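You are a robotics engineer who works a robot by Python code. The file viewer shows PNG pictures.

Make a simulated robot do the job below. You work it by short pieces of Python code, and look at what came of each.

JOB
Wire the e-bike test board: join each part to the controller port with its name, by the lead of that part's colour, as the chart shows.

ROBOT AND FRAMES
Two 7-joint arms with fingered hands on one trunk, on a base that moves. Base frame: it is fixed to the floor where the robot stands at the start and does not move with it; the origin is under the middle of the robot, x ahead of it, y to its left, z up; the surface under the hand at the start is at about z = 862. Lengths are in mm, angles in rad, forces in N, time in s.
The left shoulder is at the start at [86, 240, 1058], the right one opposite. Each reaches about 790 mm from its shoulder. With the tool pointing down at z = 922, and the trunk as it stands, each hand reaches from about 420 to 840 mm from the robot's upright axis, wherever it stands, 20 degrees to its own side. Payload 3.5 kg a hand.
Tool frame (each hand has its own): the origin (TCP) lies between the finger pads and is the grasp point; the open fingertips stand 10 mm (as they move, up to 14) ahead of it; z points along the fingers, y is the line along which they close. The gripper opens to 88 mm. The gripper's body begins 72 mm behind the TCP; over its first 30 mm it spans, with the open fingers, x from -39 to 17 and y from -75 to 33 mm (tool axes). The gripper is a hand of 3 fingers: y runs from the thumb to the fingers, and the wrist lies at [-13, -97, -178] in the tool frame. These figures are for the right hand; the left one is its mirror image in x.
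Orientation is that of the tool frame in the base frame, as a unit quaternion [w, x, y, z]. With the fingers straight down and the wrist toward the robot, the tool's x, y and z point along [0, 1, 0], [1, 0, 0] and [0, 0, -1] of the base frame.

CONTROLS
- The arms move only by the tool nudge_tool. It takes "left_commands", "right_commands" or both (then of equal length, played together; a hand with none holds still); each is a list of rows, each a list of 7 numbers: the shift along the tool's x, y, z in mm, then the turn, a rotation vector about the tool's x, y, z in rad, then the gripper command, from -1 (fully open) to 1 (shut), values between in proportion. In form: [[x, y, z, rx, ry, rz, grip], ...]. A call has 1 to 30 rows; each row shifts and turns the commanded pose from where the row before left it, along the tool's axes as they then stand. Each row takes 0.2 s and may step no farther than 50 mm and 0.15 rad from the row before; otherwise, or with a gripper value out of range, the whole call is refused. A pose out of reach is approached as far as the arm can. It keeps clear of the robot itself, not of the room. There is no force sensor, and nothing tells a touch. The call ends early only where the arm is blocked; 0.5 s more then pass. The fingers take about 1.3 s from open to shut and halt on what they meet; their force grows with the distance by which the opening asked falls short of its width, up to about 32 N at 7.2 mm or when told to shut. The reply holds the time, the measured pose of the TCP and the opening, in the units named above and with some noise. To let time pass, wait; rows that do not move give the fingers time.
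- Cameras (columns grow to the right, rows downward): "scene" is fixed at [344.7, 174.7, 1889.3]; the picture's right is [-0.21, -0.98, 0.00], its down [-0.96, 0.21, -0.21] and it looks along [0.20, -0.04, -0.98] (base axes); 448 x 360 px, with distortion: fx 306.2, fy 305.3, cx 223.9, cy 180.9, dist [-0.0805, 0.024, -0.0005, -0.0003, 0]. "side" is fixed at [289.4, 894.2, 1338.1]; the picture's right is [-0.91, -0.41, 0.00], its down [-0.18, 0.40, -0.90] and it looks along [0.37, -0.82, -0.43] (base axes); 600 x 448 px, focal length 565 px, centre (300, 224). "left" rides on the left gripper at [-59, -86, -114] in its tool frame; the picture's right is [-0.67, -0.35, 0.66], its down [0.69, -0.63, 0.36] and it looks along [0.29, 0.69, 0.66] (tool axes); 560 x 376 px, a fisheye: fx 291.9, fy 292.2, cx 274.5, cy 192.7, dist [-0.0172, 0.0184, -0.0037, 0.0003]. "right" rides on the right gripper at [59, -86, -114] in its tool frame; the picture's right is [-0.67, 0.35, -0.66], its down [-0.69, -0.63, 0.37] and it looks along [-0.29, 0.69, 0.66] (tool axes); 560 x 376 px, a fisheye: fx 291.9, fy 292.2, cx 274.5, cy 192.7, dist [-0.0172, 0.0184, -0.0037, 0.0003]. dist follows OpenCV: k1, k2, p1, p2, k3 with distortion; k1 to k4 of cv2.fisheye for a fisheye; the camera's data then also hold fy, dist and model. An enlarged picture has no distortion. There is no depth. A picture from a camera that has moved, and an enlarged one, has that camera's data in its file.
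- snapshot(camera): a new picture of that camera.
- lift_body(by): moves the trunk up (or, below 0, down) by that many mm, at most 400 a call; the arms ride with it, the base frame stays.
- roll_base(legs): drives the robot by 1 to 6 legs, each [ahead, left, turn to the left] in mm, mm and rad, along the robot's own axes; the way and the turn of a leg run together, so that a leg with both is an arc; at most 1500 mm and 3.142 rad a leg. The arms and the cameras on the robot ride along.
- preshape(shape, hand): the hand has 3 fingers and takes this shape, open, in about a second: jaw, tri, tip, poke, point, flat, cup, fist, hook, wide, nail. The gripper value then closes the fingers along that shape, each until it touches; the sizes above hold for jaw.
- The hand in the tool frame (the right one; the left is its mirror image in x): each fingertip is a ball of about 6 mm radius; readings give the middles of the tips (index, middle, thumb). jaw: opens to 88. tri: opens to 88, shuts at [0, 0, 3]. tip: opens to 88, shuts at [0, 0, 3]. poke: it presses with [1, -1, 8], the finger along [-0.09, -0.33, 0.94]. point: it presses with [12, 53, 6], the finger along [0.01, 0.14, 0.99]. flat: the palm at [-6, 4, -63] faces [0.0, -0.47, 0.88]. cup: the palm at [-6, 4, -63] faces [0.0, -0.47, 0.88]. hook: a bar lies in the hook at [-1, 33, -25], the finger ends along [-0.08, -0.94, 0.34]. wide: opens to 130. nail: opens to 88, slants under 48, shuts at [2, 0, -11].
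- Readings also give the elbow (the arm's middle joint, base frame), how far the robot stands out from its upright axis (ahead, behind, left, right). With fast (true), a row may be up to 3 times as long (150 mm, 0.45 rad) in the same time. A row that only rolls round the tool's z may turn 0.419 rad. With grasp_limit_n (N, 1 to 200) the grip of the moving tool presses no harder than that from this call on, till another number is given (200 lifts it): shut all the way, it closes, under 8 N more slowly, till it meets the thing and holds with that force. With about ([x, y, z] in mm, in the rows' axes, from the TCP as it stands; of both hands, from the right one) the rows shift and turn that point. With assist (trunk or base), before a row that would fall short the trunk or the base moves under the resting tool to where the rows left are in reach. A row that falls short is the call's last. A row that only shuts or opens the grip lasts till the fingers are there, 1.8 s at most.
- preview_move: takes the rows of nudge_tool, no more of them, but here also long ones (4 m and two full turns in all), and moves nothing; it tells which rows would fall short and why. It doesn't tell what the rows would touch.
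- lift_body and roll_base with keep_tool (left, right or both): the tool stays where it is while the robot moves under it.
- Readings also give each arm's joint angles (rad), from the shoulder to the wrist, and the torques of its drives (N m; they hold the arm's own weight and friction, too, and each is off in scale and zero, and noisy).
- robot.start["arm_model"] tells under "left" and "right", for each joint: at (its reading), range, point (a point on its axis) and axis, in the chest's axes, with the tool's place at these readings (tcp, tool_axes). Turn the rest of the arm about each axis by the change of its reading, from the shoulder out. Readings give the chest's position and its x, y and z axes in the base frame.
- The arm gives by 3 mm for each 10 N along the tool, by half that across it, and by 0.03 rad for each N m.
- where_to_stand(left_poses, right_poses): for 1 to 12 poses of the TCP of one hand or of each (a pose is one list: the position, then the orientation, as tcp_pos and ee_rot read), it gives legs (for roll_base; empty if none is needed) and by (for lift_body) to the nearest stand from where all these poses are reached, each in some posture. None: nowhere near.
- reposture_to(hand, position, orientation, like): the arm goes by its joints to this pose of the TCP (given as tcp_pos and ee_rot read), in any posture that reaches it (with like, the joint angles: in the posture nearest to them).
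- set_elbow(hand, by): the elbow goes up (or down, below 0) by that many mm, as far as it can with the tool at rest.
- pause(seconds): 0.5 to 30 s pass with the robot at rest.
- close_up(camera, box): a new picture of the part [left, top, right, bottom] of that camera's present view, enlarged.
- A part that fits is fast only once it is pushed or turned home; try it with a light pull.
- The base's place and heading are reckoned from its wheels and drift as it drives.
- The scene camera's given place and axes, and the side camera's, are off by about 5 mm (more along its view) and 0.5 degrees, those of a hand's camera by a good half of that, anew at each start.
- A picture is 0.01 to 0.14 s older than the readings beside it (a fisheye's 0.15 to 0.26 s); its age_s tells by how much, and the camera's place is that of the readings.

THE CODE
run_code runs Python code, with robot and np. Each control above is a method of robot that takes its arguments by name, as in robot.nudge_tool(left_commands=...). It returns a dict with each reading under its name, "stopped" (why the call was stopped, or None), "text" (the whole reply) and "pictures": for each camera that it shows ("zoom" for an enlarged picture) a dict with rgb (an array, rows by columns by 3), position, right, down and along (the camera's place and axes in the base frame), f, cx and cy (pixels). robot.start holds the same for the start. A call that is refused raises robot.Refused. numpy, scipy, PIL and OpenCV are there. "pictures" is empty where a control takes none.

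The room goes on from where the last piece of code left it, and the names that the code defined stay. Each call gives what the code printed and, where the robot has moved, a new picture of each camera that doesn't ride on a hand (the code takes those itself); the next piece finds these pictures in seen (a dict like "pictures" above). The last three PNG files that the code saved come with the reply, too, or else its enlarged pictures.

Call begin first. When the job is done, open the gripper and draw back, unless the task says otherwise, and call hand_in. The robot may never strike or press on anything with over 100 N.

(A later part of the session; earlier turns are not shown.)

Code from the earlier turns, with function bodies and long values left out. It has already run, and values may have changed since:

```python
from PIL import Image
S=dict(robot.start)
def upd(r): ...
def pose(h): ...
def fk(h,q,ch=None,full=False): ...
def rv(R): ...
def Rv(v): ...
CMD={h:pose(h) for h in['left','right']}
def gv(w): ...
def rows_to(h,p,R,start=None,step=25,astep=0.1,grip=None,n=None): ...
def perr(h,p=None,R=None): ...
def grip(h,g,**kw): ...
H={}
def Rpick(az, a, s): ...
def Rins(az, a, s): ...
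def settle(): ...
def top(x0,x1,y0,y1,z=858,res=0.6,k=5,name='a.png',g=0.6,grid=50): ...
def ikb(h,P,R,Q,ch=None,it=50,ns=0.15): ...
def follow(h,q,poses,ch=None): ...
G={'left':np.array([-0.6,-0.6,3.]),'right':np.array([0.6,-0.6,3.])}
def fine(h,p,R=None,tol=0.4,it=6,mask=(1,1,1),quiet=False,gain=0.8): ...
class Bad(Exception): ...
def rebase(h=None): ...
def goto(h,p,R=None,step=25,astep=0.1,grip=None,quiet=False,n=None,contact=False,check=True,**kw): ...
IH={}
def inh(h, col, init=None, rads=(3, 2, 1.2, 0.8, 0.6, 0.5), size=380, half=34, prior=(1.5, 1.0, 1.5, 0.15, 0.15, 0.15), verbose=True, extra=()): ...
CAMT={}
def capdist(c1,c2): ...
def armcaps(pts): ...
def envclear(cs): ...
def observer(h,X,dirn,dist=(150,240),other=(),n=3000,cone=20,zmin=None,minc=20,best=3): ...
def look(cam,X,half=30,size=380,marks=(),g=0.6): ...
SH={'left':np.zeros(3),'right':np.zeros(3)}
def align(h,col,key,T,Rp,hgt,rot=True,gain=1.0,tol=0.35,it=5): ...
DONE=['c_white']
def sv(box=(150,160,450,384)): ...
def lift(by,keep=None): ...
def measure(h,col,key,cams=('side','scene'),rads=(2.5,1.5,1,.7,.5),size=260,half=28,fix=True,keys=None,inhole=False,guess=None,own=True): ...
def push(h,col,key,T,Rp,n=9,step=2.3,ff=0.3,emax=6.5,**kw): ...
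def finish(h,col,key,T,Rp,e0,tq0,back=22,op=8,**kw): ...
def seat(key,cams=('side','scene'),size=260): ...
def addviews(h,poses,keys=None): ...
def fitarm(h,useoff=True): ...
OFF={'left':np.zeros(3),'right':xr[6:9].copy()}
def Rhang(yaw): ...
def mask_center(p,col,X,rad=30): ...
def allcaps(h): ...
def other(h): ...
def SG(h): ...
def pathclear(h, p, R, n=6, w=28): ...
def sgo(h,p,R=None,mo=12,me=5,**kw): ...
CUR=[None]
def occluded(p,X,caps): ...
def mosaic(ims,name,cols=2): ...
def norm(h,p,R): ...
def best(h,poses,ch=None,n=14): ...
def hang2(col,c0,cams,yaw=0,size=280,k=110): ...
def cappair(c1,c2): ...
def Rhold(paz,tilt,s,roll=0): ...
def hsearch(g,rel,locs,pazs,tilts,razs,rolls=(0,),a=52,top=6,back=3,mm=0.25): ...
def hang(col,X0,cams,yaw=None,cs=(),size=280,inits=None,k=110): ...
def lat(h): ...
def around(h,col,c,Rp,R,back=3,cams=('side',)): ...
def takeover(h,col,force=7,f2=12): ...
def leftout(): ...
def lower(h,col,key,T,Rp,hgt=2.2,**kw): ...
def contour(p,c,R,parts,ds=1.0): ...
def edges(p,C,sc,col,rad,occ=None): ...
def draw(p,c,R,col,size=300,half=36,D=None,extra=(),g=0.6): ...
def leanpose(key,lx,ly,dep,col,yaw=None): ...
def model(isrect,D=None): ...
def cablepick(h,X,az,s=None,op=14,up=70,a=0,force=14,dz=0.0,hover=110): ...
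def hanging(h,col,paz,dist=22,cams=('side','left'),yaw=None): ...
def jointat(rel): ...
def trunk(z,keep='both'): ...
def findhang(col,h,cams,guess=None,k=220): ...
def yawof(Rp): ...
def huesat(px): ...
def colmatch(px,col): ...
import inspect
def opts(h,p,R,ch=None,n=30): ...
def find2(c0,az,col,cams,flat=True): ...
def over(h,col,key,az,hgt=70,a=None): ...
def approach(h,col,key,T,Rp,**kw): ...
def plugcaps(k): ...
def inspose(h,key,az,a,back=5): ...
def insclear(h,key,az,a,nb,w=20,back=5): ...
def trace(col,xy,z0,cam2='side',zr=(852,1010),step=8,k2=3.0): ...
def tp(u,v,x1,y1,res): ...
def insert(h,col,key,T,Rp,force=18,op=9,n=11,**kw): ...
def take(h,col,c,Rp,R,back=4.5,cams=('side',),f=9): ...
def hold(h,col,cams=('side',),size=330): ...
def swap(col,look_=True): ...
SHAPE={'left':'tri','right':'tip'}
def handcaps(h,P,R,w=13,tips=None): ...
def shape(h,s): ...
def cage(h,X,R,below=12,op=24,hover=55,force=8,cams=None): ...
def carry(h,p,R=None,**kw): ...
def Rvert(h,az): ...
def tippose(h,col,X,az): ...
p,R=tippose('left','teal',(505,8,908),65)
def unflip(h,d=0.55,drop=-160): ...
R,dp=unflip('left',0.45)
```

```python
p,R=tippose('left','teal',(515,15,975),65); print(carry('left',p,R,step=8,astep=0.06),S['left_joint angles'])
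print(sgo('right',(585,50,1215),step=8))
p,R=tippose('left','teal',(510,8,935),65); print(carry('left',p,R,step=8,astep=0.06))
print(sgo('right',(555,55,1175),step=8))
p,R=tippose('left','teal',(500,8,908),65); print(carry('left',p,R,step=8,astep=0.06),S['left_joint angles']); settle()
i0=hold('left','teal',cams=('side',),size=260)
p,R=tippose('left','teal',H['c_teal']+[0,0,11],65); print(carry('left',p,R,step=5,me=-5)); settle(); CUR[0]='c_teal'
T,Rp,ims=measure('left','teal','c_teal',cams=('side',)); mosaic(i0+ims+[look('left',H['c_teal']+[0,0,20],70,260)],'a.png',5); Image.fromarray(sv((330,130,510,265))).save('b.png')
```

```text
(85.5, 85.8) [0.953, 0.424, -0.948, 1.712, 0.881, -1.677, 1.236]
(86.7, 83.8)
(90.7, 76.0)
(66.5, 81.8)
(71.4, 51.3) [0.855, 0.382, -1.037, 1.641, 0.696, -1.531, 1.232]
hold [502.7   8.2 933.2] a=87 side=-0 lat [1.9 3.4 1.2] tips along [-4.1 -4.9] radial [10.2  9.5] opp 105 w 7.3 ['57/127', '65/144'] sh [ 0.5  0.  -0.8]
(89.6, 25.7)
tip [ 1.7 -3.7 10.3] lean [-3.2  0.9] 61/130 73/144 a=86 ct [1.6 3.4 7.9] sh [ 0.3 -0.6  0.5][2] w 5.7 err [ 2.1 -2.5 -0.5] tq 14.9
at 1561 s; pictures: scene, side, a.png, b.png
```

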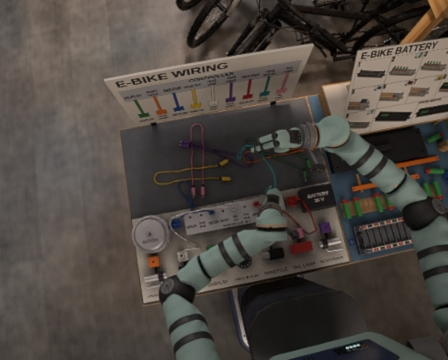

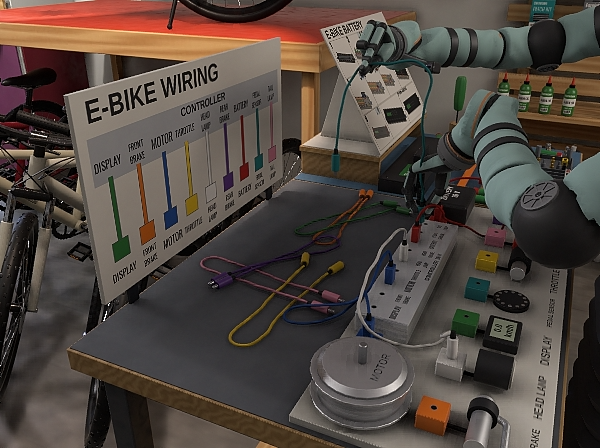

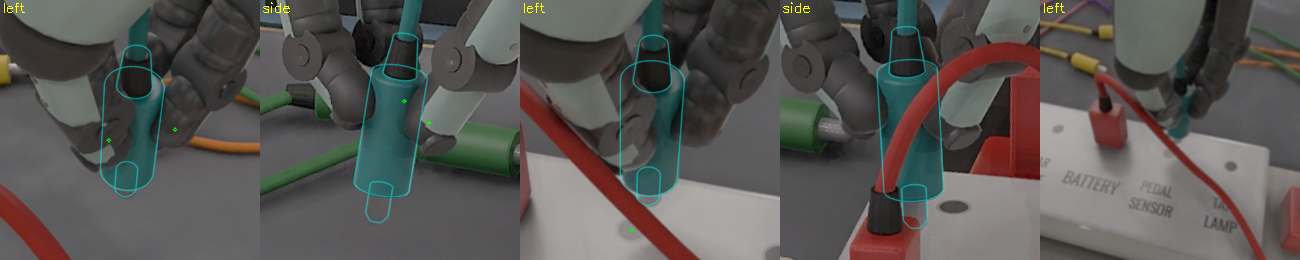

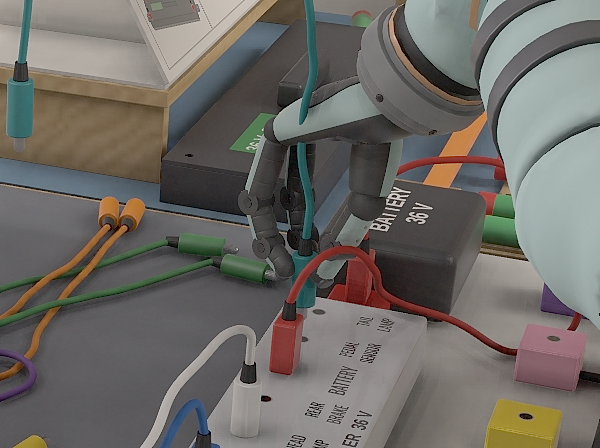

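```python
src_=inspect.getsource(push).replace('zt/=np.linalg.norm(zt)','zt/=max(np.linalg.norm(zt),0.55)'); SRC={'push':src_}; exec(src_)
src_=inspect.getsource(finish).replace('zt/=np.linalg.norm(zt)','zt/=max(np.linalg.norm(zt),0.55)'); SRC['finish']=src_; exec(src_)
kw=dict(cams=('side',),size=330)
align('left','teal','c_teal',T,Rp,6); T,Rp,i1=measure('left','teal','c_teal',**kw)
T,Rp=lower('left','teal','c_teal',T,Rp,**kw); T,Rp,i2=measure('left','teal','c_teal',**kw)
mosaic(i1+i2,'a.png',4)
```

```text
tip [1.5 0.8 4.1] lean [ 0.2 -0.4] 46/129 38/142 a=86 ct [2.4 3.  9.3] sh [ 0.5 -1.3  0. ][2] w 5.6 err [ 1.5 -2.8  1. ] tq 13.9
tip [0.3 0.4 1.8] lean [ 0.  -0.4] 57/129 41/142 a=86 ct [1.8 3.6 8.5] sh [ 0.  -0.4  0.4][2] w 5.6 err [ 1.8 -2.7 -0.7] tq 14.0
tip [0.3 0.4 1.8] lean [ 0.1 -0.3] 57/129 43/142 a=86 ct [1.7 3.6 8.4] sh [ 0.  -0.4  0.4][2] w 5.6 err [ 1.8 -2.7 -0.7] tq 14.0
at 1566 s; pictures: scene, side, a.png
```

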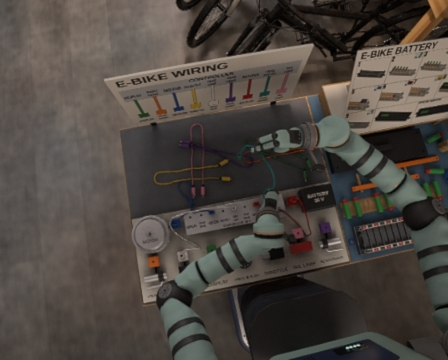

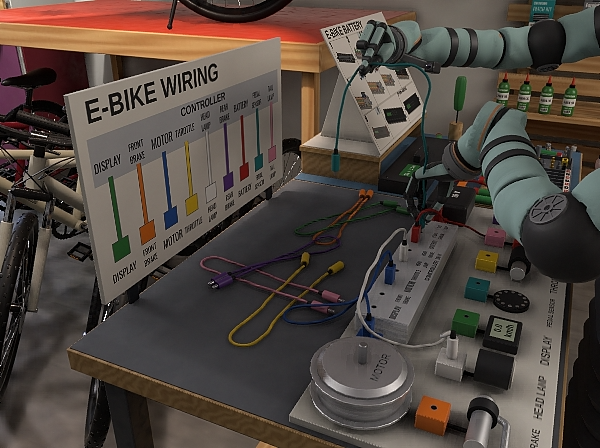

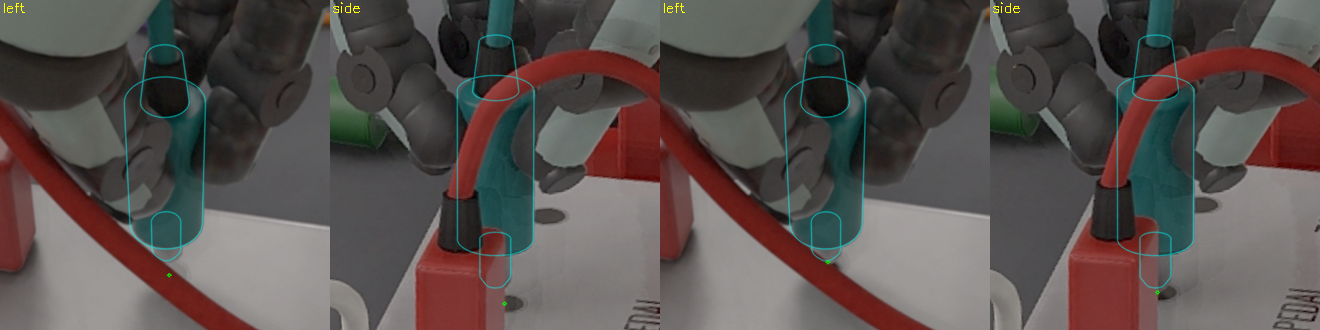

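```python
grip('left',1,grasp_limit_n=18); e0=perr('left')[0][2]
T,Rp,al=push('left','teal','c_teal',T,Rp,n=9,emax=8,**kw); mosaic(al[0]+al[len(al)//2]+al[-1],'a.png',4)
```

```text
tip [ 0.1  0.2 -0.4] lean [-0.  -0.3] 47/129 48/142 a=86 ct [3.3 4.1 7.8] sh [-0.1 -1.7 -0.3][2] w 5.0 err [ 0.9 -2.5  0.5] tq 11.9
tip [ 0.1 -0.2 -1.5] lean [-1.  0.] 50/130 46/142 a=86 ct [3.4 4.5 8.1] sh [-0.7 -1.7 -1. ][] w 5.0 err [ 1.6 -2.7  1.7] tq 12.0
tip [ 0.1  0.  -1.9] lean [-0.9  0.7] 39/130 47/143 a=87 ct [1.6 2.9 7.7] sh [-0.2 -0.9 -0.3][] w 5.0 err [ 3.4 -2.8  2.7] tq 11.0
tip [ 0.1  0.1 -3.2] lean [-0.6  0.9] 55/130 43/144 a=87 ct [2.8 4.  7.5] sh [-0.6 -2.1 -1. ][] w 5.0 err [ 2.3 -2.3  4.1] tq 9.6
tip [ 0.1  0.1 -3.8] lean [0.2 1.1] 42/130 40/144 a=87 ct [3.7 3.7 8.3] sh [ 0.3 -1.4  0.2][] w 5.1 err [ 0.9 -4.3  5.3] tq 8.0
tip [ 0.1  0.1 -6.6] lean [-0.9  0.5] 54/130 38/142 a=86 ct [1.6 4.8 7.3] sh [-0.1 -1.6 -0.3][] w 5.1 err [ 1.5 -1.7  4.4] tq 8.3
tip [ 0.2  0.  -8.4] lean [0.2 0. ] 36/130 36/142 a=86 ct [2.8 4.  7.6] sh [ 0.3 -1.4  0.2][] w 5.1 err [ 1.1 -3.4  4.6] tq 8.2
depth 8.4 of 8.5
at 1576 s; pictures: scene, side, a.png
```

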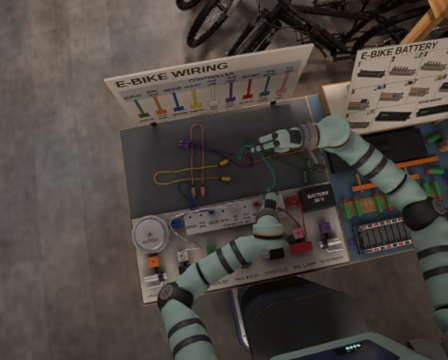

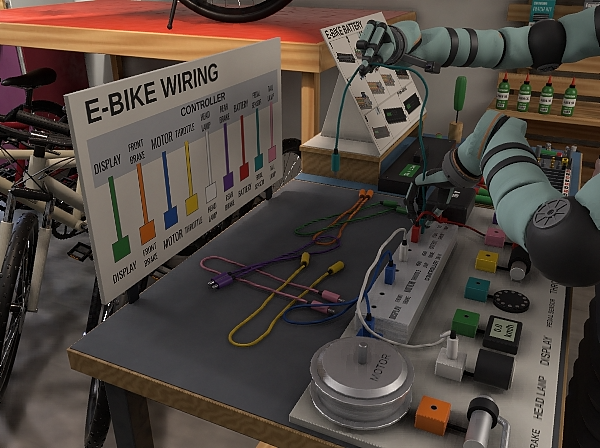

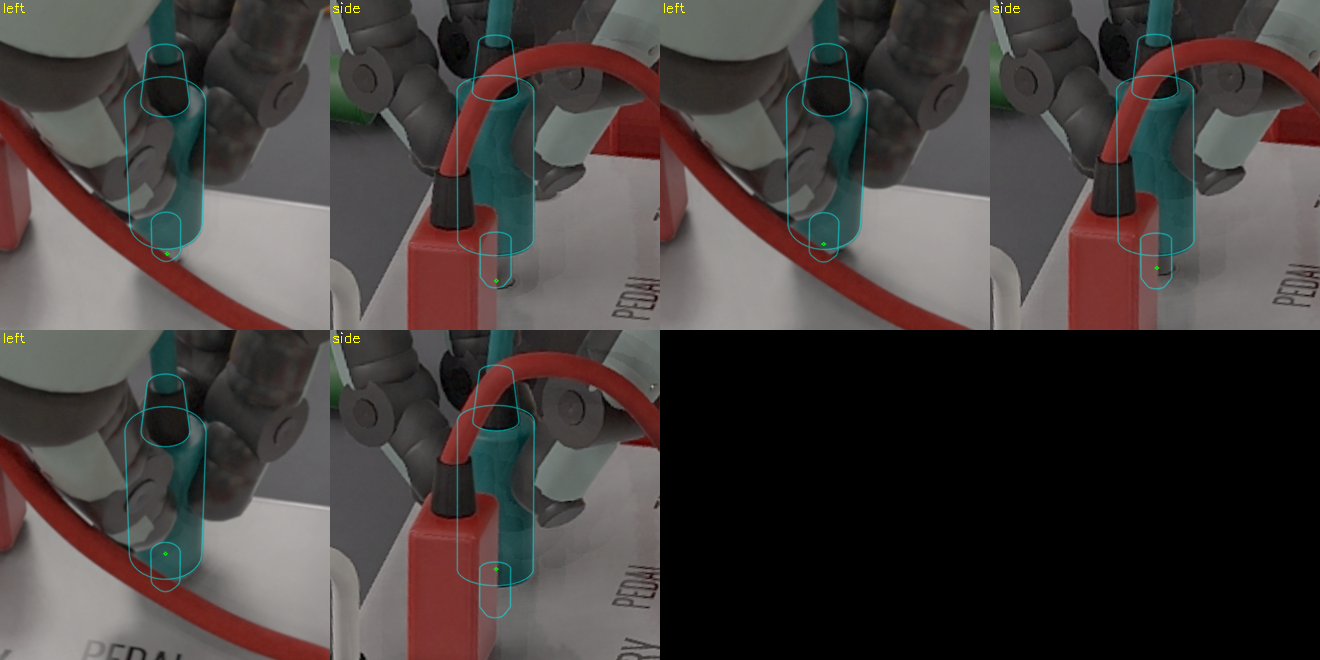

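```python
ok,ims=finish('left','teal','c_teal',T,Rp,e0,0,op=10,**kw); print(ok,DONE)
if ok:
    print(sgo('left',CMD['left'][0]-45*pose('left')[1][:,0]+[0,0,15],step=10)); settle(); CUR[0]=None
Image.fromarray(sv((300,40,540,270))).save('b.png'); mosaic(ims,'a.png',2); print(pose('left')[0],S['left_joint angles'])
```

```text
pull test: tip [ 0.1 -0.1 -8.3] lean [ 0. -1.] 36/129 36/143 a=85 ct [2.4 4.2 8.2] sh [ 0.  -1.4 -0.1][] w 4.3 err [ 1.6 -2.7 -3.3] tq 17.9
True ['c_white', 'c_blue', 'p_blue', 'p_white', 'c_red', 'p_red', 'c_teal']
(52.5, 52.3)
[ 423.6  -32.1 1023.5] [0.862, 0.337, -0.937, 1.965, 0.967, -1.946, 1.504]
at 1590 s; pictures: scene, side, b.png, a.png
```

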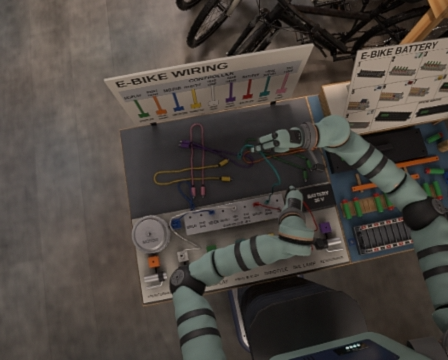

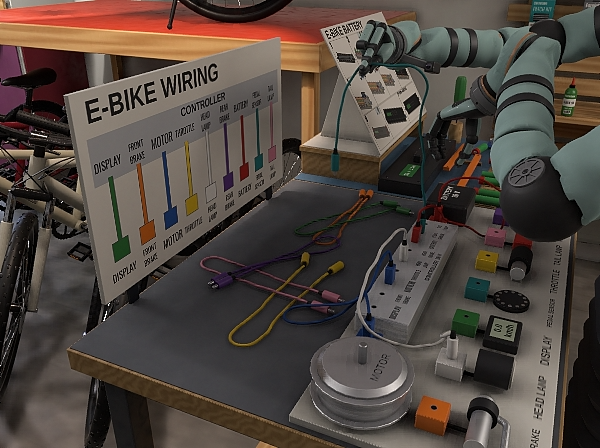

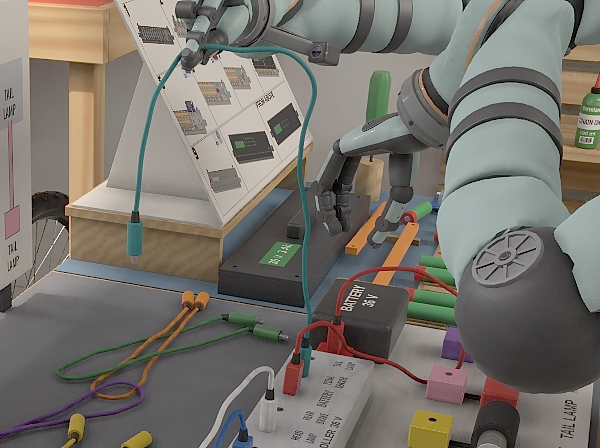

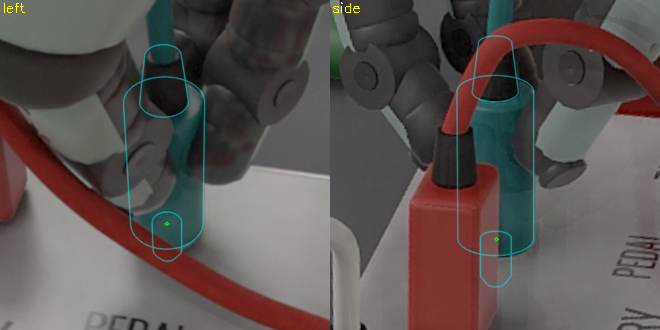

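```python
print(sgo('left',(380,0,1040),Rpick(40,0,1),step=12)); print(sgo('left',(390,170,1060),Rpick(10,10,1),step=15)); print(S['left_joint angles'],S['left_elbow'])
R=Rins(160,68,-1); grip('left',gv(26)); print(sgo('left',(470,260,1060),R)); print(S['left_joint angles'],S['left_elbow'])
c,Rp,ims=findhang('teal','right',('side','scene'),guess=(610,65,1000)); mosaic(ims+seat('c_teal'),'a.png',4)
for az in(130,145,160,175): Ri=Rins(az,68,-1); p=c+[0,0,5]-Ri@G['left']; print(az,best('left',[(p,Ri)])[0].round(2),pathclear('left',p,Ri))
```

```text
(55.0, 74.9)
(98.6, 95.8)
[0.593, 1.047, -0.515, 2.171, 1.787, -1.405, -0.066] [176.4, 478.3, 1165.4]
(169.2, 101.5)
[0.62, 1.009, -0.365, 1.662, 2.278, -1.681, -1.044] [185.1, 469.6, 1163.2]
rough [ 586.7   76.4 1026.5] [1.5 1.5]
hang [ 587.8   74.  1027.2] lean [-0.2  0.2] yaw 180.0 ['123/144', '66/102'] []
c_teal shoulder-hole [0.02 0.02 0.01] lean [ 1.1 -0.2] ['69/143', '25/95']
130 [-1.] (43.3, 102.0)
145 [0.71] (40.9, 102.2)
160 [0.87] (38.5, 102.4)
175 [0.99] (30.4, 102.7)
at 1597 s; pictures: scene, side, a.png
```

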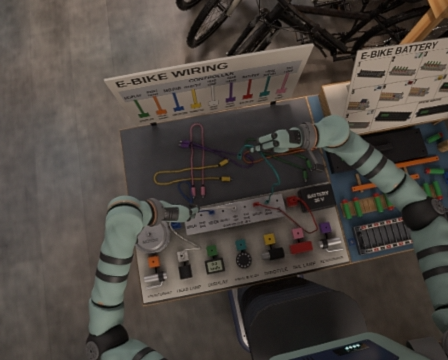

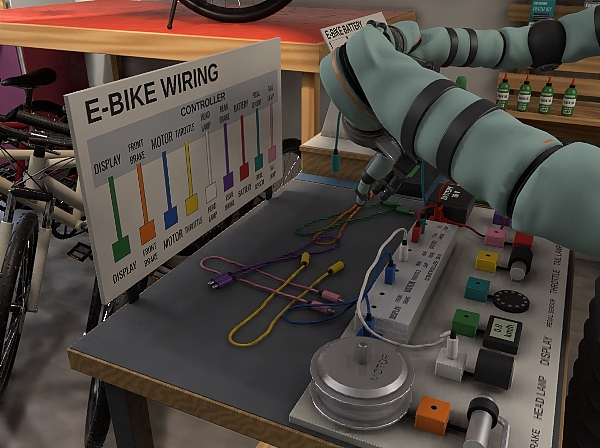

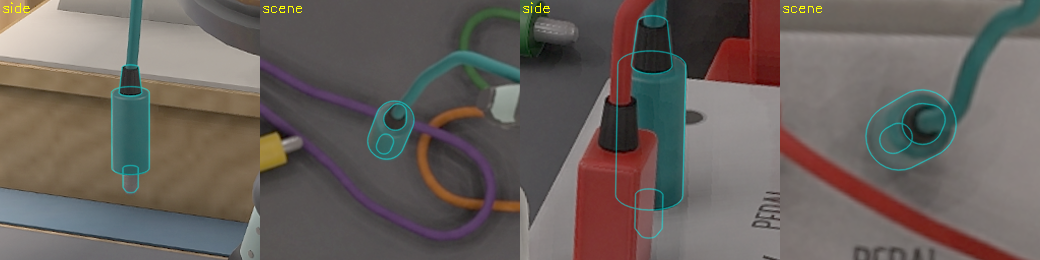

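```python
def take2(h,col,c,Rp,R,back=5,f=12,so=45):
    zt=R[:,2].copy(); zt[2]=0; zt/=np.linalg.norm(zt); tg=c-OFF[h]+[0,0,back]-R@G[h]
    print(sgo(h,tg-zt*so,R,mo=8,step=15)); goto(h,tg,step=6,quiet=True); fine(h,tg,tol=0.9,it=2,quiet=True); settle()
    P,RR=pose(h); SH[h]=OFF[h].copy(); IH[h]=(RR.T@(c-OFF[h]-P),RR.T@Rp); i0=inh(h,col,size=280,prior=(3,3,3,.02,.02,.02),rads=(4,3,2,1.2,.8,.6)); l=lat(h); print('lat',np.round(l,1))
    if abs(l[0])>3.5 or abs(l[1]-back)>3.5: Image.fromarray(i0).save('a.png'); raise Bad('plug not between the fingers')
    grip(h,1,grasp_limit_n=6); upd(robot.pause(seconds=1)); w0=S[h+'_grip_width']; grip(h,1,grasp_limit_n=f); settle()
    ct,Rt=IH[h]; w=np.cross(Rt[:,0],[0,0,1.]); IH[h]=(ct+0.5*([0.4,1.5,3+back]-ct),Rv(w*0.5)@Rt)
    i1=inh(h,col,size=280,prior=(1.5,1,1.5,.15,.15,.15)); print('w',w0,S[h+'_grip_width'],'lat',np.round(lat(h),1),S[h+'_fingertips'],S[h+'_joint angles'])
    return [i0,i1]
R=Rins(155,68,-1); ims=take2('left','teal',c,Rp,R); mosaic(ims+[look('side',c,40,280)],'a.png',3)
```

```text
(52.4, 99.2)
in tool [-1.9  2.1  8.8] a=65.9 side=-1.7 tip [-11.    1.4  29.2] ['114/139'] w 26.0 | world dir [-0.01  0.03 -1.  ]
lat [0.3 6.2 1.3]
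in tool [ 0.   0.5 10.4] a=73.9 side=-5.5 tip [-6.2 -1.7 31.8] ['62/138'] w 5.8 | world dir [ 0.14  0.04 -0.99]
w 6.8 5.8 lat [ 1.7  7.3 -0.3] [[-6.6, 5.9, 2.4], [7.8, 7.8, 3.0], [0.1, -10.5, 1.7]] [1.082, 0.449, -0.59, 0.986, 2.021, -1.63, -1.178]
at 1608 s; pictures: scene, side, a.png
```

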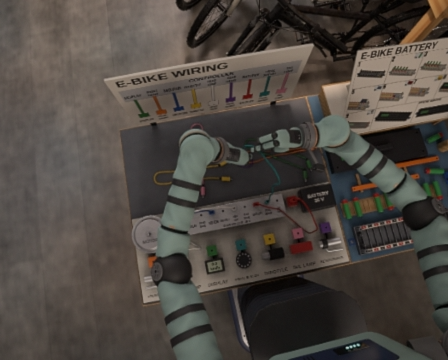

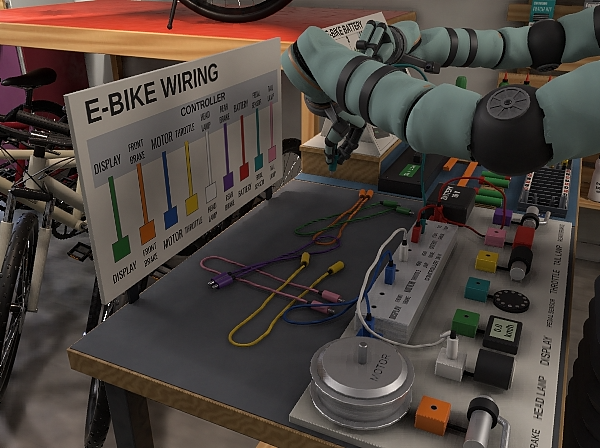

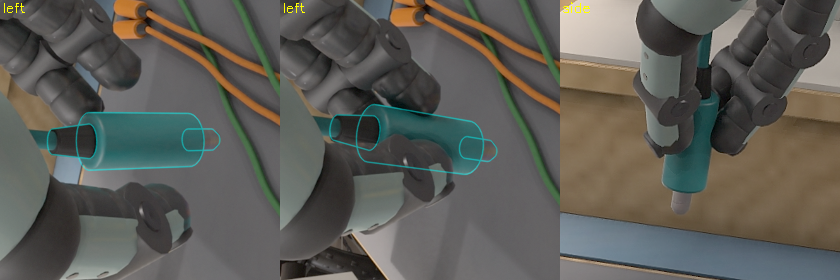

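```python
def go2(pL,RL,pR,RR,step=12,astep=0.07,mo=10):
    T={'left':(np.array(pL,float),CMD['left'][1] if RL is None else RL),'right':(np.array(pR,float),CMD['right'][1] if RR is None else RR)}
    n=max(len(rows_to(h,*T[h],step=step,astep=astep)) for h in T); assert n<=30,n
    rows={h+'_commands':rows_to(h,*T[h],n=n) for h in T}; t=robot.preview_move(**rows)['text']
    if not t.startswith('every row'): raise Bad(t)
    Q={h:np.array([S[h+'_joint angles']]) for h in T}; dm=em=1e9
    for i in range(1,7):
        cs={}
        for h in T:
            p0,R0=pose(h); pi=p0+(T[h][0]-p0)*i/6; Ri=R0@Rv(rv(R0.T@T[h][1])*i/6); Q[h],e,m,pts=ikb(h,pi[None],Ri[None],Q[h],it=12,ns=0.02); cs[h]=handcaps(h,pi,Ri,14)+armcaps(pts[0]); em=min(em,envclear(cs[h][6:]))
        dm=min(dm,capdist(cs['left'],cs['right']))
    if dm<mo or em<5: raise Bad('too near %s %s'%(dm,em))
    r=upd(robot.nudge_tool(**rows))
    if r['stopped'] or 'short' in r['text']: rebase(); raise Bad(r['text'])
    for h in T: CMD[h]=T[h]
    print('go2',round(dm),round(em),S['left_grip_width'],S['right_grip_width'],np.round([np.linalg.norm(perr(h)[0]) for h in T],1))
go2((470,130,1040),None,(460,70,1165),None)
p,R=tippose('left','teal',(350,135,965),-5)
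go2(p,R,(370,35,1100),None); print(S['left_joint angles'],S['right_joint angles']); settle()
Image.fromarray(sv((330,60,570,300))).save('b.png'); top(240,560,-120,240,z=960,res=0.8)
```

```text
go2 36 82 5.8 0.2 [1.8 1.8]
go2 48 69 4.2 0.2 [2.9 4. ]
[0.347, 0.895, -0.494, 2.204, 1.695, -1.318, -0.492] [0.609, 0.735, -0.866, 1.929, -0.705, 0.501, 1.408]
at 1615 s; pictures: scene, side, b.png, a.png
```

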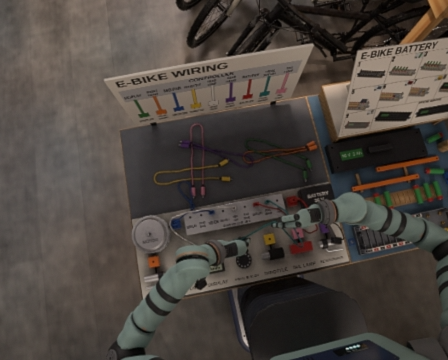

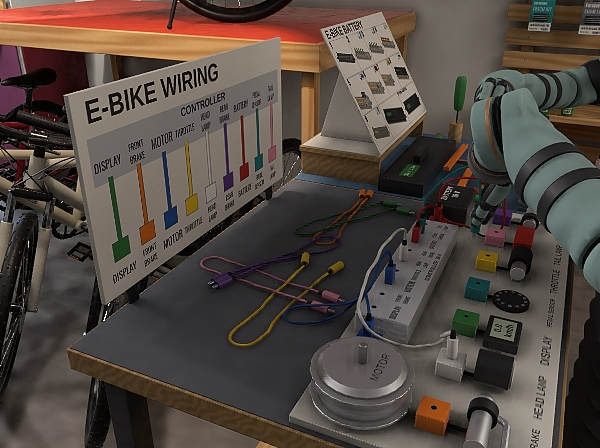

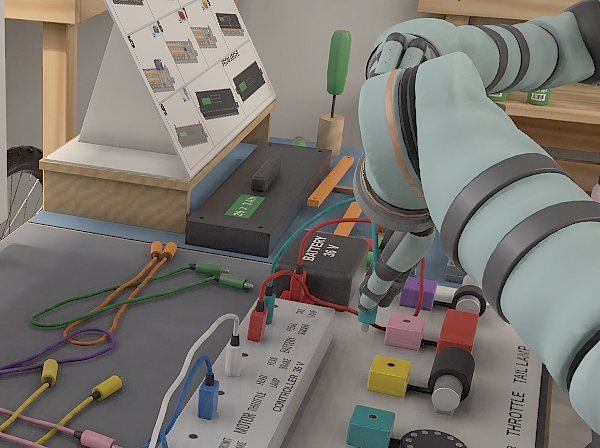

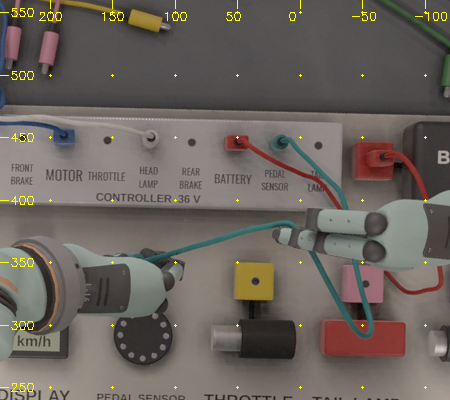

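```python
print(sgo('right',(365,50,1080),step=8)); grip('right',gv(50)); settle()
print(sgo('right',(365,10,1100),Rhold(175,0,1,-25),step=10)); print(sgo('right',(390,-110,1170),Rhold(-170,0,1,-10))); settle()
Image.fromarray(sv((330,100,570,340))).save('b.png'); top(240,560,-200,240,z=920,res=0.8)
ims=hold('left','teal',size=260); mosaic(ims,'c.png',2)
```

```text
(49.0, 123.8)
(54.2, 141.3)
(103.4, 191.5)
hold [352.2 132.6 988.6] a=81 side=-6 lat [ 3.1  5.2 -0.4] tips along [-4.4 -5.2] radial [10.8 12.1] opp 91 w 4.7 ['66/134', '61/148'] sh [-0.9  0.1 -0.9]
at 1624 s; pictures: scene, side, b.png, a.png, c.png
```

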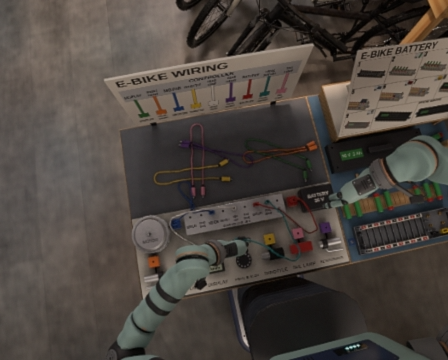

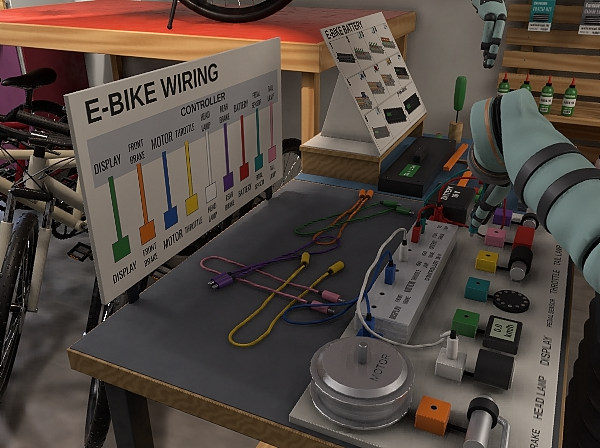

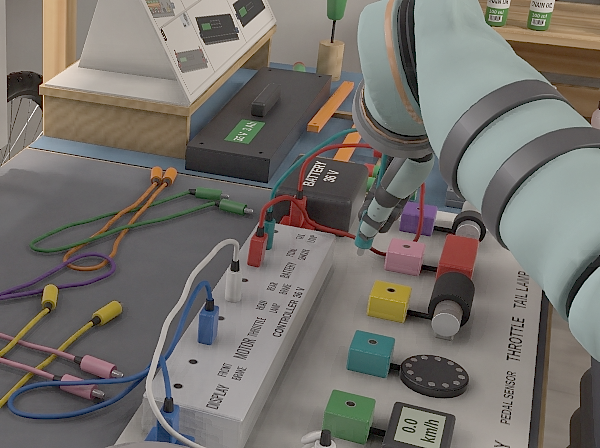

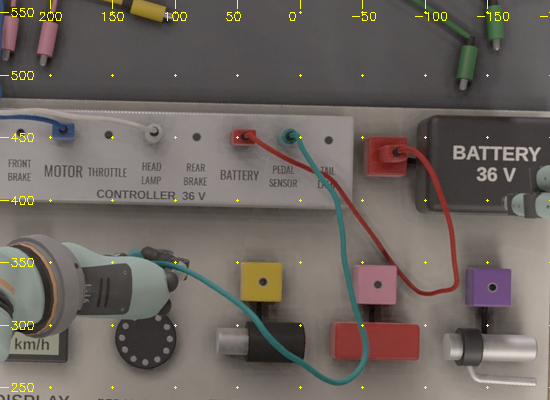

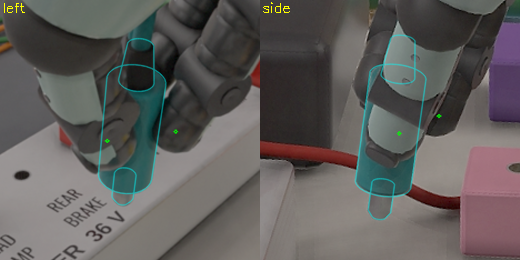

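```python
print(S['left_fingertips'],IH['left'][0].round(1)); azs=[0,20,40,60]
print(best('left',[tippose('left','teal',H['p_teal']-[0,0,8],az) for az in azs])[0].round(2))
p,R=tippose('left','teal',H['p_teal']+[0,0,25],35); print(carry('left',p,R,step=8,astep=0.05),S['left_joint angles'],S['left_elbow']); settle(); CUR[0]='p_teal'
T,Rp,ims=measure('left','teal','p_teal',**kw); mosaic(ims,'a.png',2); print(S['left_fingertips'])
```

```text
[[-6.9, 4.1, 3.0], [6.4, 7.7, 3.5], [0.3, -10.5, 1.7]] [2.7 0.4 8.6]
[0.49 0.37 0.29 0.26]
(210.9, 41.9) [0.072, 0.604, -0.522, 2.306, 0.923, -1.379, 0.232] [57.5, 398.2, 1023.1]
tip [ 0.2 -1.3 25.2] lean [1.8 1.4] 37/133 110/148 a=83 ct [ 4.  -3.6  7.6] sh [-0.3 -1.2  0.4][2] w 4.7 err [ 0.1 -4.6 -1.8] tq 6.5
[[-6.9, 4.1, 3.0], [6.9, 8.7, 3.0], [-0.6, -9.6, 2.5]]
at 1628 s; pictures: scene, side, a.png
```

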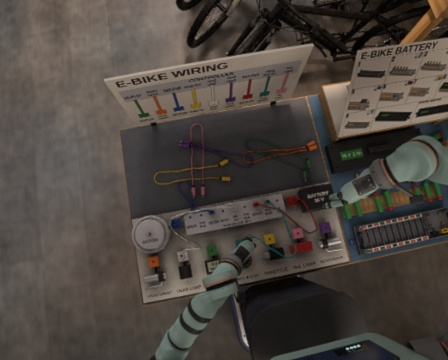

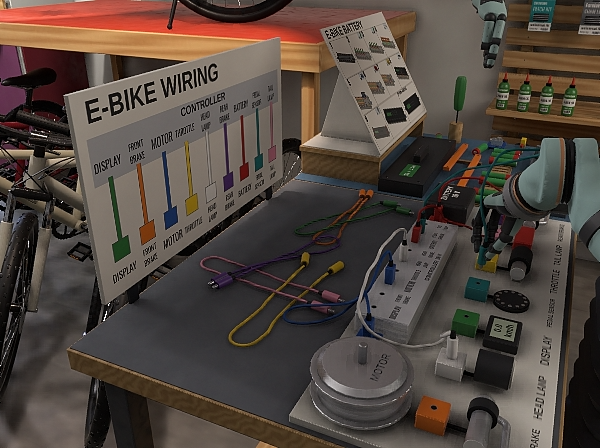

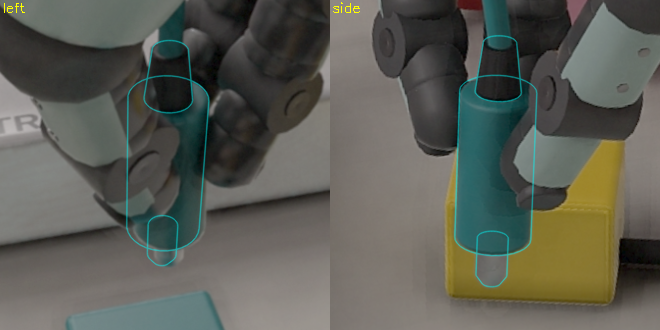

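```python
P,RR=pose('left'); ct,Rt=IH['left']; ims=[look('left',P+RR@ct,26,420,g=0.5)]; keep=(IH['left'],SH['left'].copy())
for c0 in([2.7,0.4,8.6],[1.5,1,8],[4,-1.5,8]):
    IH['left']=(np.array(c0,float),keep[0][1]); T,Rp,i1=measure('left','teal','p_teal',cams=('side',),size=420,rads=(1.5,1,.7,.5)); ims.append(i1[0])
mosaic(ims,'a.png',4)
```

```text
tip [ 0.4 -4.8 23. ] lean [1.8 3.1] 20/134 105/147 a=84 ct [ 1.5 -0.5 10. ] sh [-0.2 -1.3  0.5][2] w 4.7 err [ 0.1 -4.6 -1.8] tq 6.5
tip [ 0.4 -4.6 23. ] lean [1.8 3.2] 19/134 106/148 a=84 ct [ 1.6 -0.6  9.9] sh [-0.2 -1.3  0.5][2] w 4.7 err [ 0.1 -4.6 -1.8] tq 6.5
tip [ 0.1 -1.2 25.3] lean [1.8 1.4] 41/133 108/148 a=83 ct [ 4.  -3.7  7.5] sh [-0.2 -1.2  0.4][2] w 4.7 err [ 0.1 -4.6 -1.8] tq 6.5
at 1628 s; pictures: a.png
```

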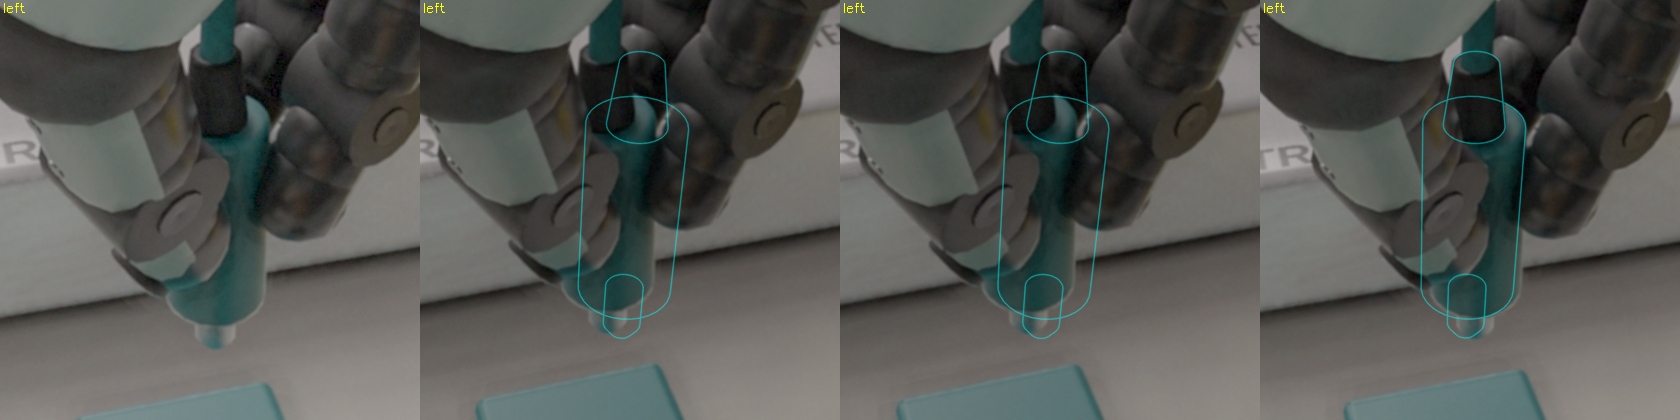

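```python
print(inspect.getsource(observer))
o=observer('right',H['p_teal']+[0,0,12],np.array([0.75,-0.35,0.6])/np.linalg.norm([0.75,-0.35,0.6]),other=allcaps('left'),cone=25)
print(type(o))
```

```text
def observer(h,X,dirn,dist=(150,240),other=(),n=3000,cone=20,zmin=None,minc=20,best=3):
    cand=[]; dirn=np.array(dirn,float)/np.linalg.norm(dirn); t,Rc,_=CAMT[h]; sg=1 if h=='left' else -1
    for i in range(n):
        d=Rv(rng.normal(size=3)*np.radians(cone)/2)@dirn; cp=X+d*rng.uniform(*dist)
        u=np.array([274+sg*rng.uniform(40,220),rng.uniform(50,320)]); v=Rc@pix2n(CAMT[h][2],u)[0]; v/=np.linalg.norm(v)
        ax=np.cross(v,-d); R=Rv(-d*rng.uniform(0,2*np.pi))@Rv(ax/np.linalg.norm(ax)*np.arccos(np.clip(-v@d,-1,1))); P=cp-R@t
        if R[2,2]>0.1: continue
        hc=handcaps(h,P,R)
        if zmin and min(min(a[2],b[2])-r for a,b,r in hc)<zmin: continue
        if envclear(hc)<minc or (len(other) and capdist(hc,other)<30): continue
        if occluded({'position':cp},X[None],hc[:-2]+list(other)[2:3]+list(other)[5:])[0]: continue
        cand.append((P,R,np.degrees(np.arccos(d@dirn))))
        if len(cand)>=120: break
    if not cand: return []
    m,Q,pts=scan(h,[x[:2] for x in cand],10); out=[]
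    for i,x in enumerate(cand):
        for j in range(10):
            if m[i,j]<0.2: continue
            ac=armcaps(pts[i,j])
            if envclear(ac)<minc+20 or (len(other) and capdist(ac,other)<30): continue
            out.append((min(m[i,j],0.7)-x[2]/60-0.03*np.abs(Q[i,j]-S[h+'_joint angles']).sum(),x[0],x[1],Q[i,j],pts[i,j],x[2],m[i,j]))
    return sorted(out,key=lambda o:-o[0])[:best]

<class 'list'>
at 1628 s; pictures: none, as the robot has not moved
```

```python
print(S['right_joint angles'],pose('right')[0])
for x in o:
    f=follow('right',S['right_joint angles'],[(x[1]+[0,0,80],x[2]),(x[1],x[2])])
    print(x[1].round(0),'z',x[2][:,2].round(2),'cam',(x[1]+x[2]@CAMT['right'][0]).round(0),x[3].round(1),round(x[6],2),[(round(float(y[0]),2),round(float(y[1]))) for y in f],pathclear('right',x[1]+[0,0,80],x[2]))
```

```text
[1.716, 1.257, -1.625, 1.922, -0.831, 1.0, 1.709] [ 389.8 -112.3 1168.2]
[356.  28. 981.] z [-0.76  0.63 -0.18] cam [ 502.   34. 1037.] [ 1.3  0.3 -1.5  1.  -1.6  2.  -2. ] 0.71 [(0.59, 0), (0.71, 0)] (60.6, 95.7)
[356.  28. 981.] z [-0.76  0.63 -0.18] cam [ 502.   34. 1037.] [ 1.3  0.3 -1.5  1.  -1.6  2.  -2. ] 0.71 [(0.59, 0), (0.71, 0)] (60.6, 95.7)
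[376.  53. 935.] z [-0.37  0.7  -0.61] cam [ 488.   39. 1045.] [ 1.2  0.4 -1.3  1.3 -2.   1.7 -1.1] 0.75 [(0.62, 0), (0.77, 0)] (30.2, 84.4)
at 1628 s; pictures: none, as the robot has not moved
```

```python
handcaps2=handcaps
def handcaps(h,P,R,w=13,tips=None):
    cs=handcaps2(h,P,R,w,tips)
    if SHAPE[h]=='tri' and tips is not None: cs=[(cs[0][0]+R@[0,-1.5,0],cs[0][1]+R@[0,-1.5,0],9.5),(cs[1][0],cs[1][1],10.5)]+cs[2:]
    return cs
IH['left']=(np.array([4,-3.2,7.8]),Rv([-0.03,0,0])@keep[0][1]); kw=dict(cams=('side',),size=400)
T,Rp,i0=measure('left','teal','p_teal',**kw)
align('left','teal','p_teal',T,Rp,6); T,Rp,i1=measure('left','teal','p_teal',**kw)
mosaic(i0+i1,'a.png',4)
```

```text
tip [ 0.2 -1.1 25.2] lean [1.8 1.9] 22/133 106/148 a=83 ct [ 4.  -3.7  7.7] sh [-0.2 -1.2  0.4][2] w 4.7 err [ 0.1 -4.6 -1.8] tq 6.5
tip [ 0.3 -1.6  5.3] lean [ 0.6 -1.9] 33/132 97/144 a=82 ct [ 2.7 -2.3  7.7] sh [ 0.1 -0.4 -0.6][2] w 4.7 err [ 0.4 -3.5  0.2] tq 6.4
at 1632 s; pictures: scene, side, a.png
```

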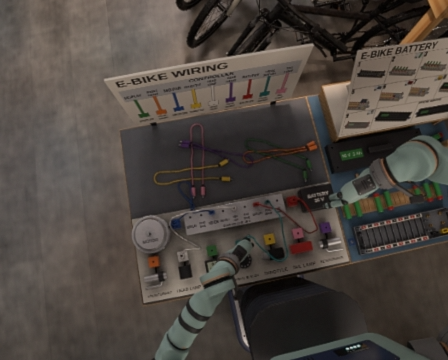

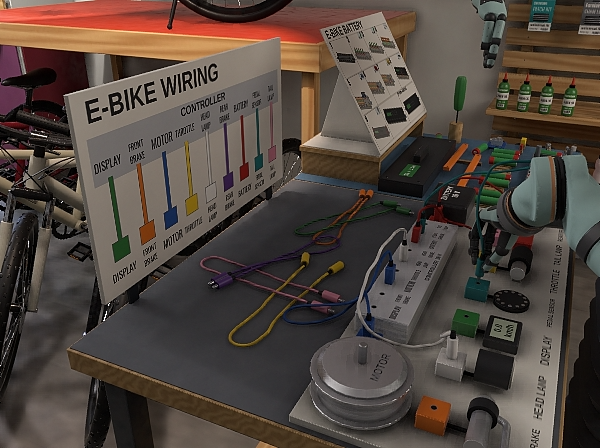

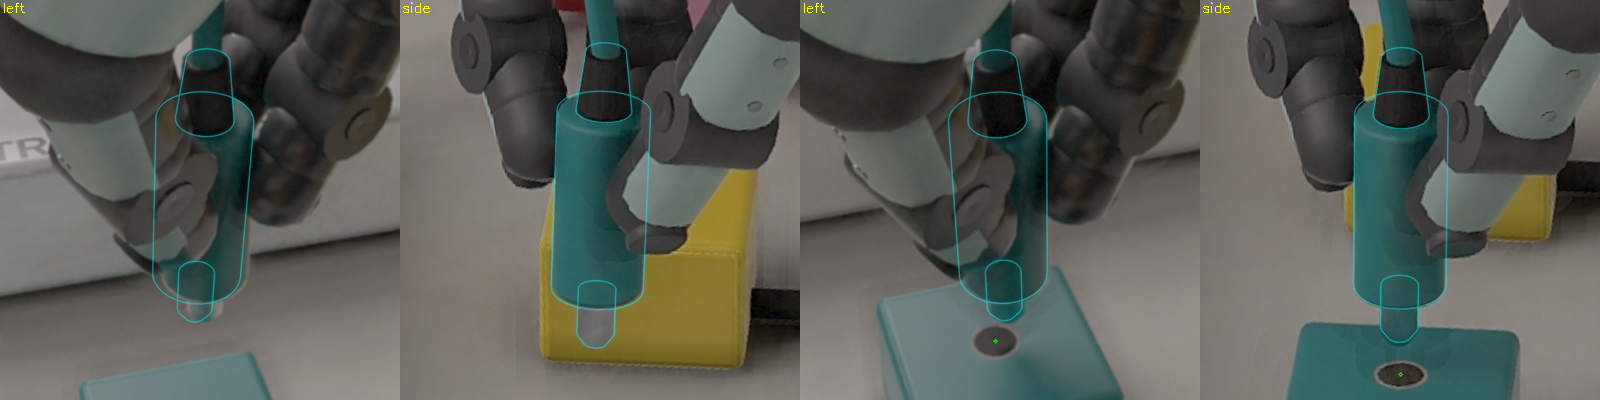

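```python
kw=dict(cams=('side',),size=330)
T,Rp=lower('left','teal','p_teal',T,Rp,**kw); T,Rp,i2=measure('left','teal','p_teal',**kw)
assert np.linalg.norm((T-H['p_teal'])[:2])<1.5
grip('left',1,grasp_limit_n=18); e0=perr('left')[0][2]
T,Rp,al=push('left','teal','p_teal',T,Rp,n=9,emax=8,**kw); mosaic(i2+al[0]+al[len(al)//2]+al[-1],'a.png',4)
```

```text
tip [0.6 0.2 1.8] lean [ 0.5 -0.8] 35/133 98/145 a=83 ct [ 2.9 -2.7  7.8] sh [-0.8 -0.3 -0.4][1] w 4.7 err [ 1.9 -4.  -0.2] tq 6.3
tip [ 0.6 -0.4  1.9] lean [ 0.4 -1.6] 35/132 93/144 a=83 ct [ 2.8 -2.5  7.7] sh [-0.8 -0.3 -0.4][1] w 4.7 err [ 1.9 -4.  -0.2] tq 6.3
tip [ 0.3 -0.3 -1.2] lean [ 4.4 -7.2] 14/127 26/140 a=83 ct [ 3.1 -3.7  8.1] sh [-0.1 -0.8  0.7][1] w 1.9 err [ 0.2 -2.7 -0.6] tq 5.6
tip [ 0.1  0.  -0.3] lean [ 5.1 -4.3] 11/128 15/143 a=85 ct [ 1.6 -2.8  4.6] sh [-1.3  1.3 -1.4][] w 1.7 err [ 1.1 -2.7 -0.2] tq 6.2
tip [ 0.6 -1.2 -1.8] lean [ 5.7 -0.3] 20/128 25/144 a=88 ct [1.  0.3 4.5] sh [-1.5  2.1 -2. ][] w 0.0 err [ 0.4 -3.4 -0. ] tq 5.1
tip [-0.1  0.   0.3] lean [ 3.5 -2.3] 14/130 28/144 a=85 ct [0.2 0.1 0.1] sh [-1.3  4.5 -2.8][] w 0.0 err [ 0.6 -3.6 -0.5] tq 6.2
not entering
depth -0.3 of 8.5
at 1641 s; pictures: scene, side, a.png
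```

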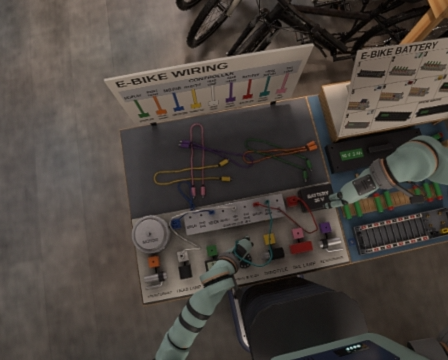

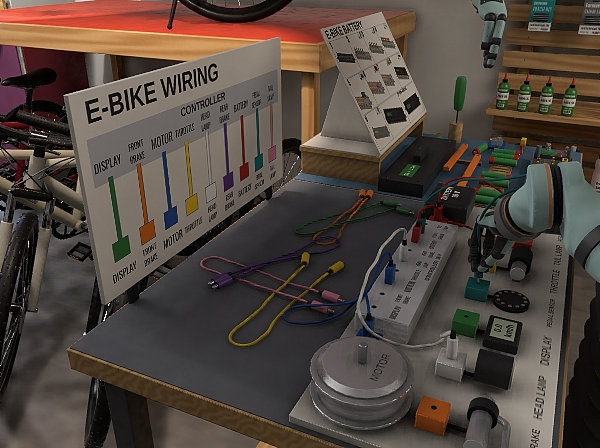

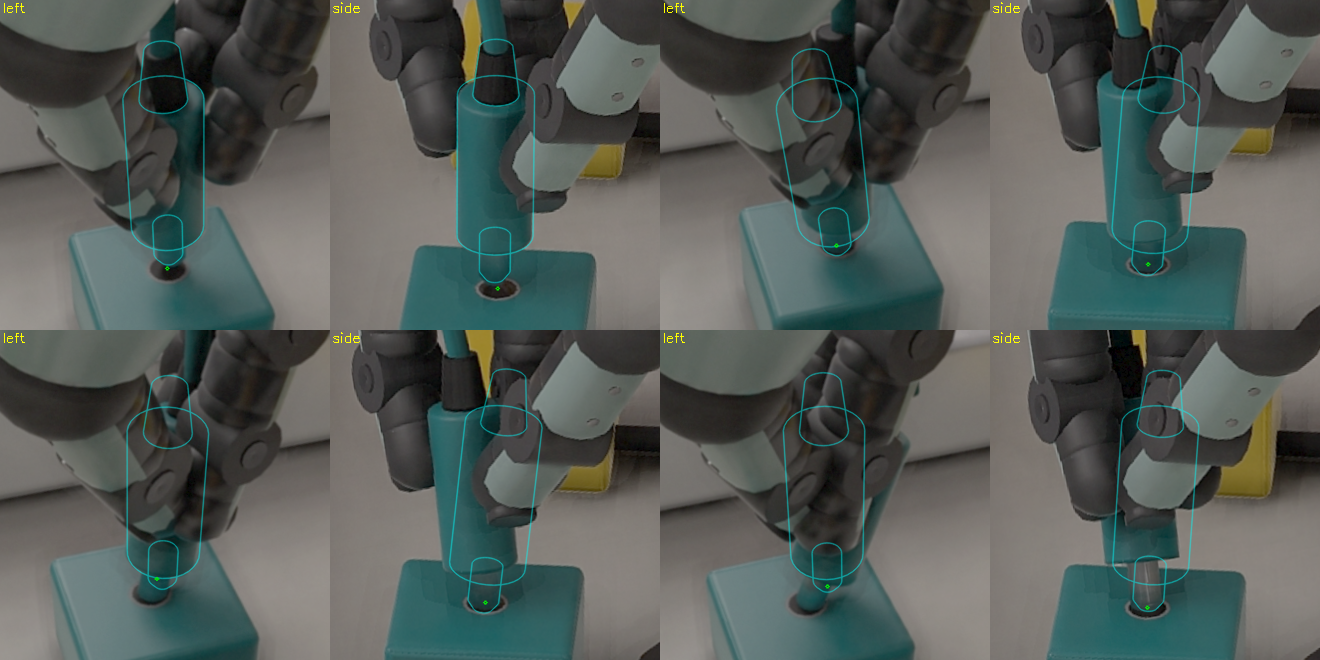

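```python
X=H['p_teal']+[0,0,25]
mosaic([look('left',X,50,450),look('side',X+[0,0,15],65,450),look('scene',X,65,450),look('right',X,65,450)],'a.png',4); print(S['left_fingertips'],pose('left'))
```

```text
[[-5.6, -4.6, 1.4], [7.8, 2.5, 3.2], [1.3, -2.8, 1.2]] (array([336.2, 115.7, 910.5]), array([[ 0.81,  0.57,  0.17],
       [ 0.58, -0.81, -0.03],
       [ 0.12,  0.13, -0.98]]))
at 1643 s; pictures: a.png
```

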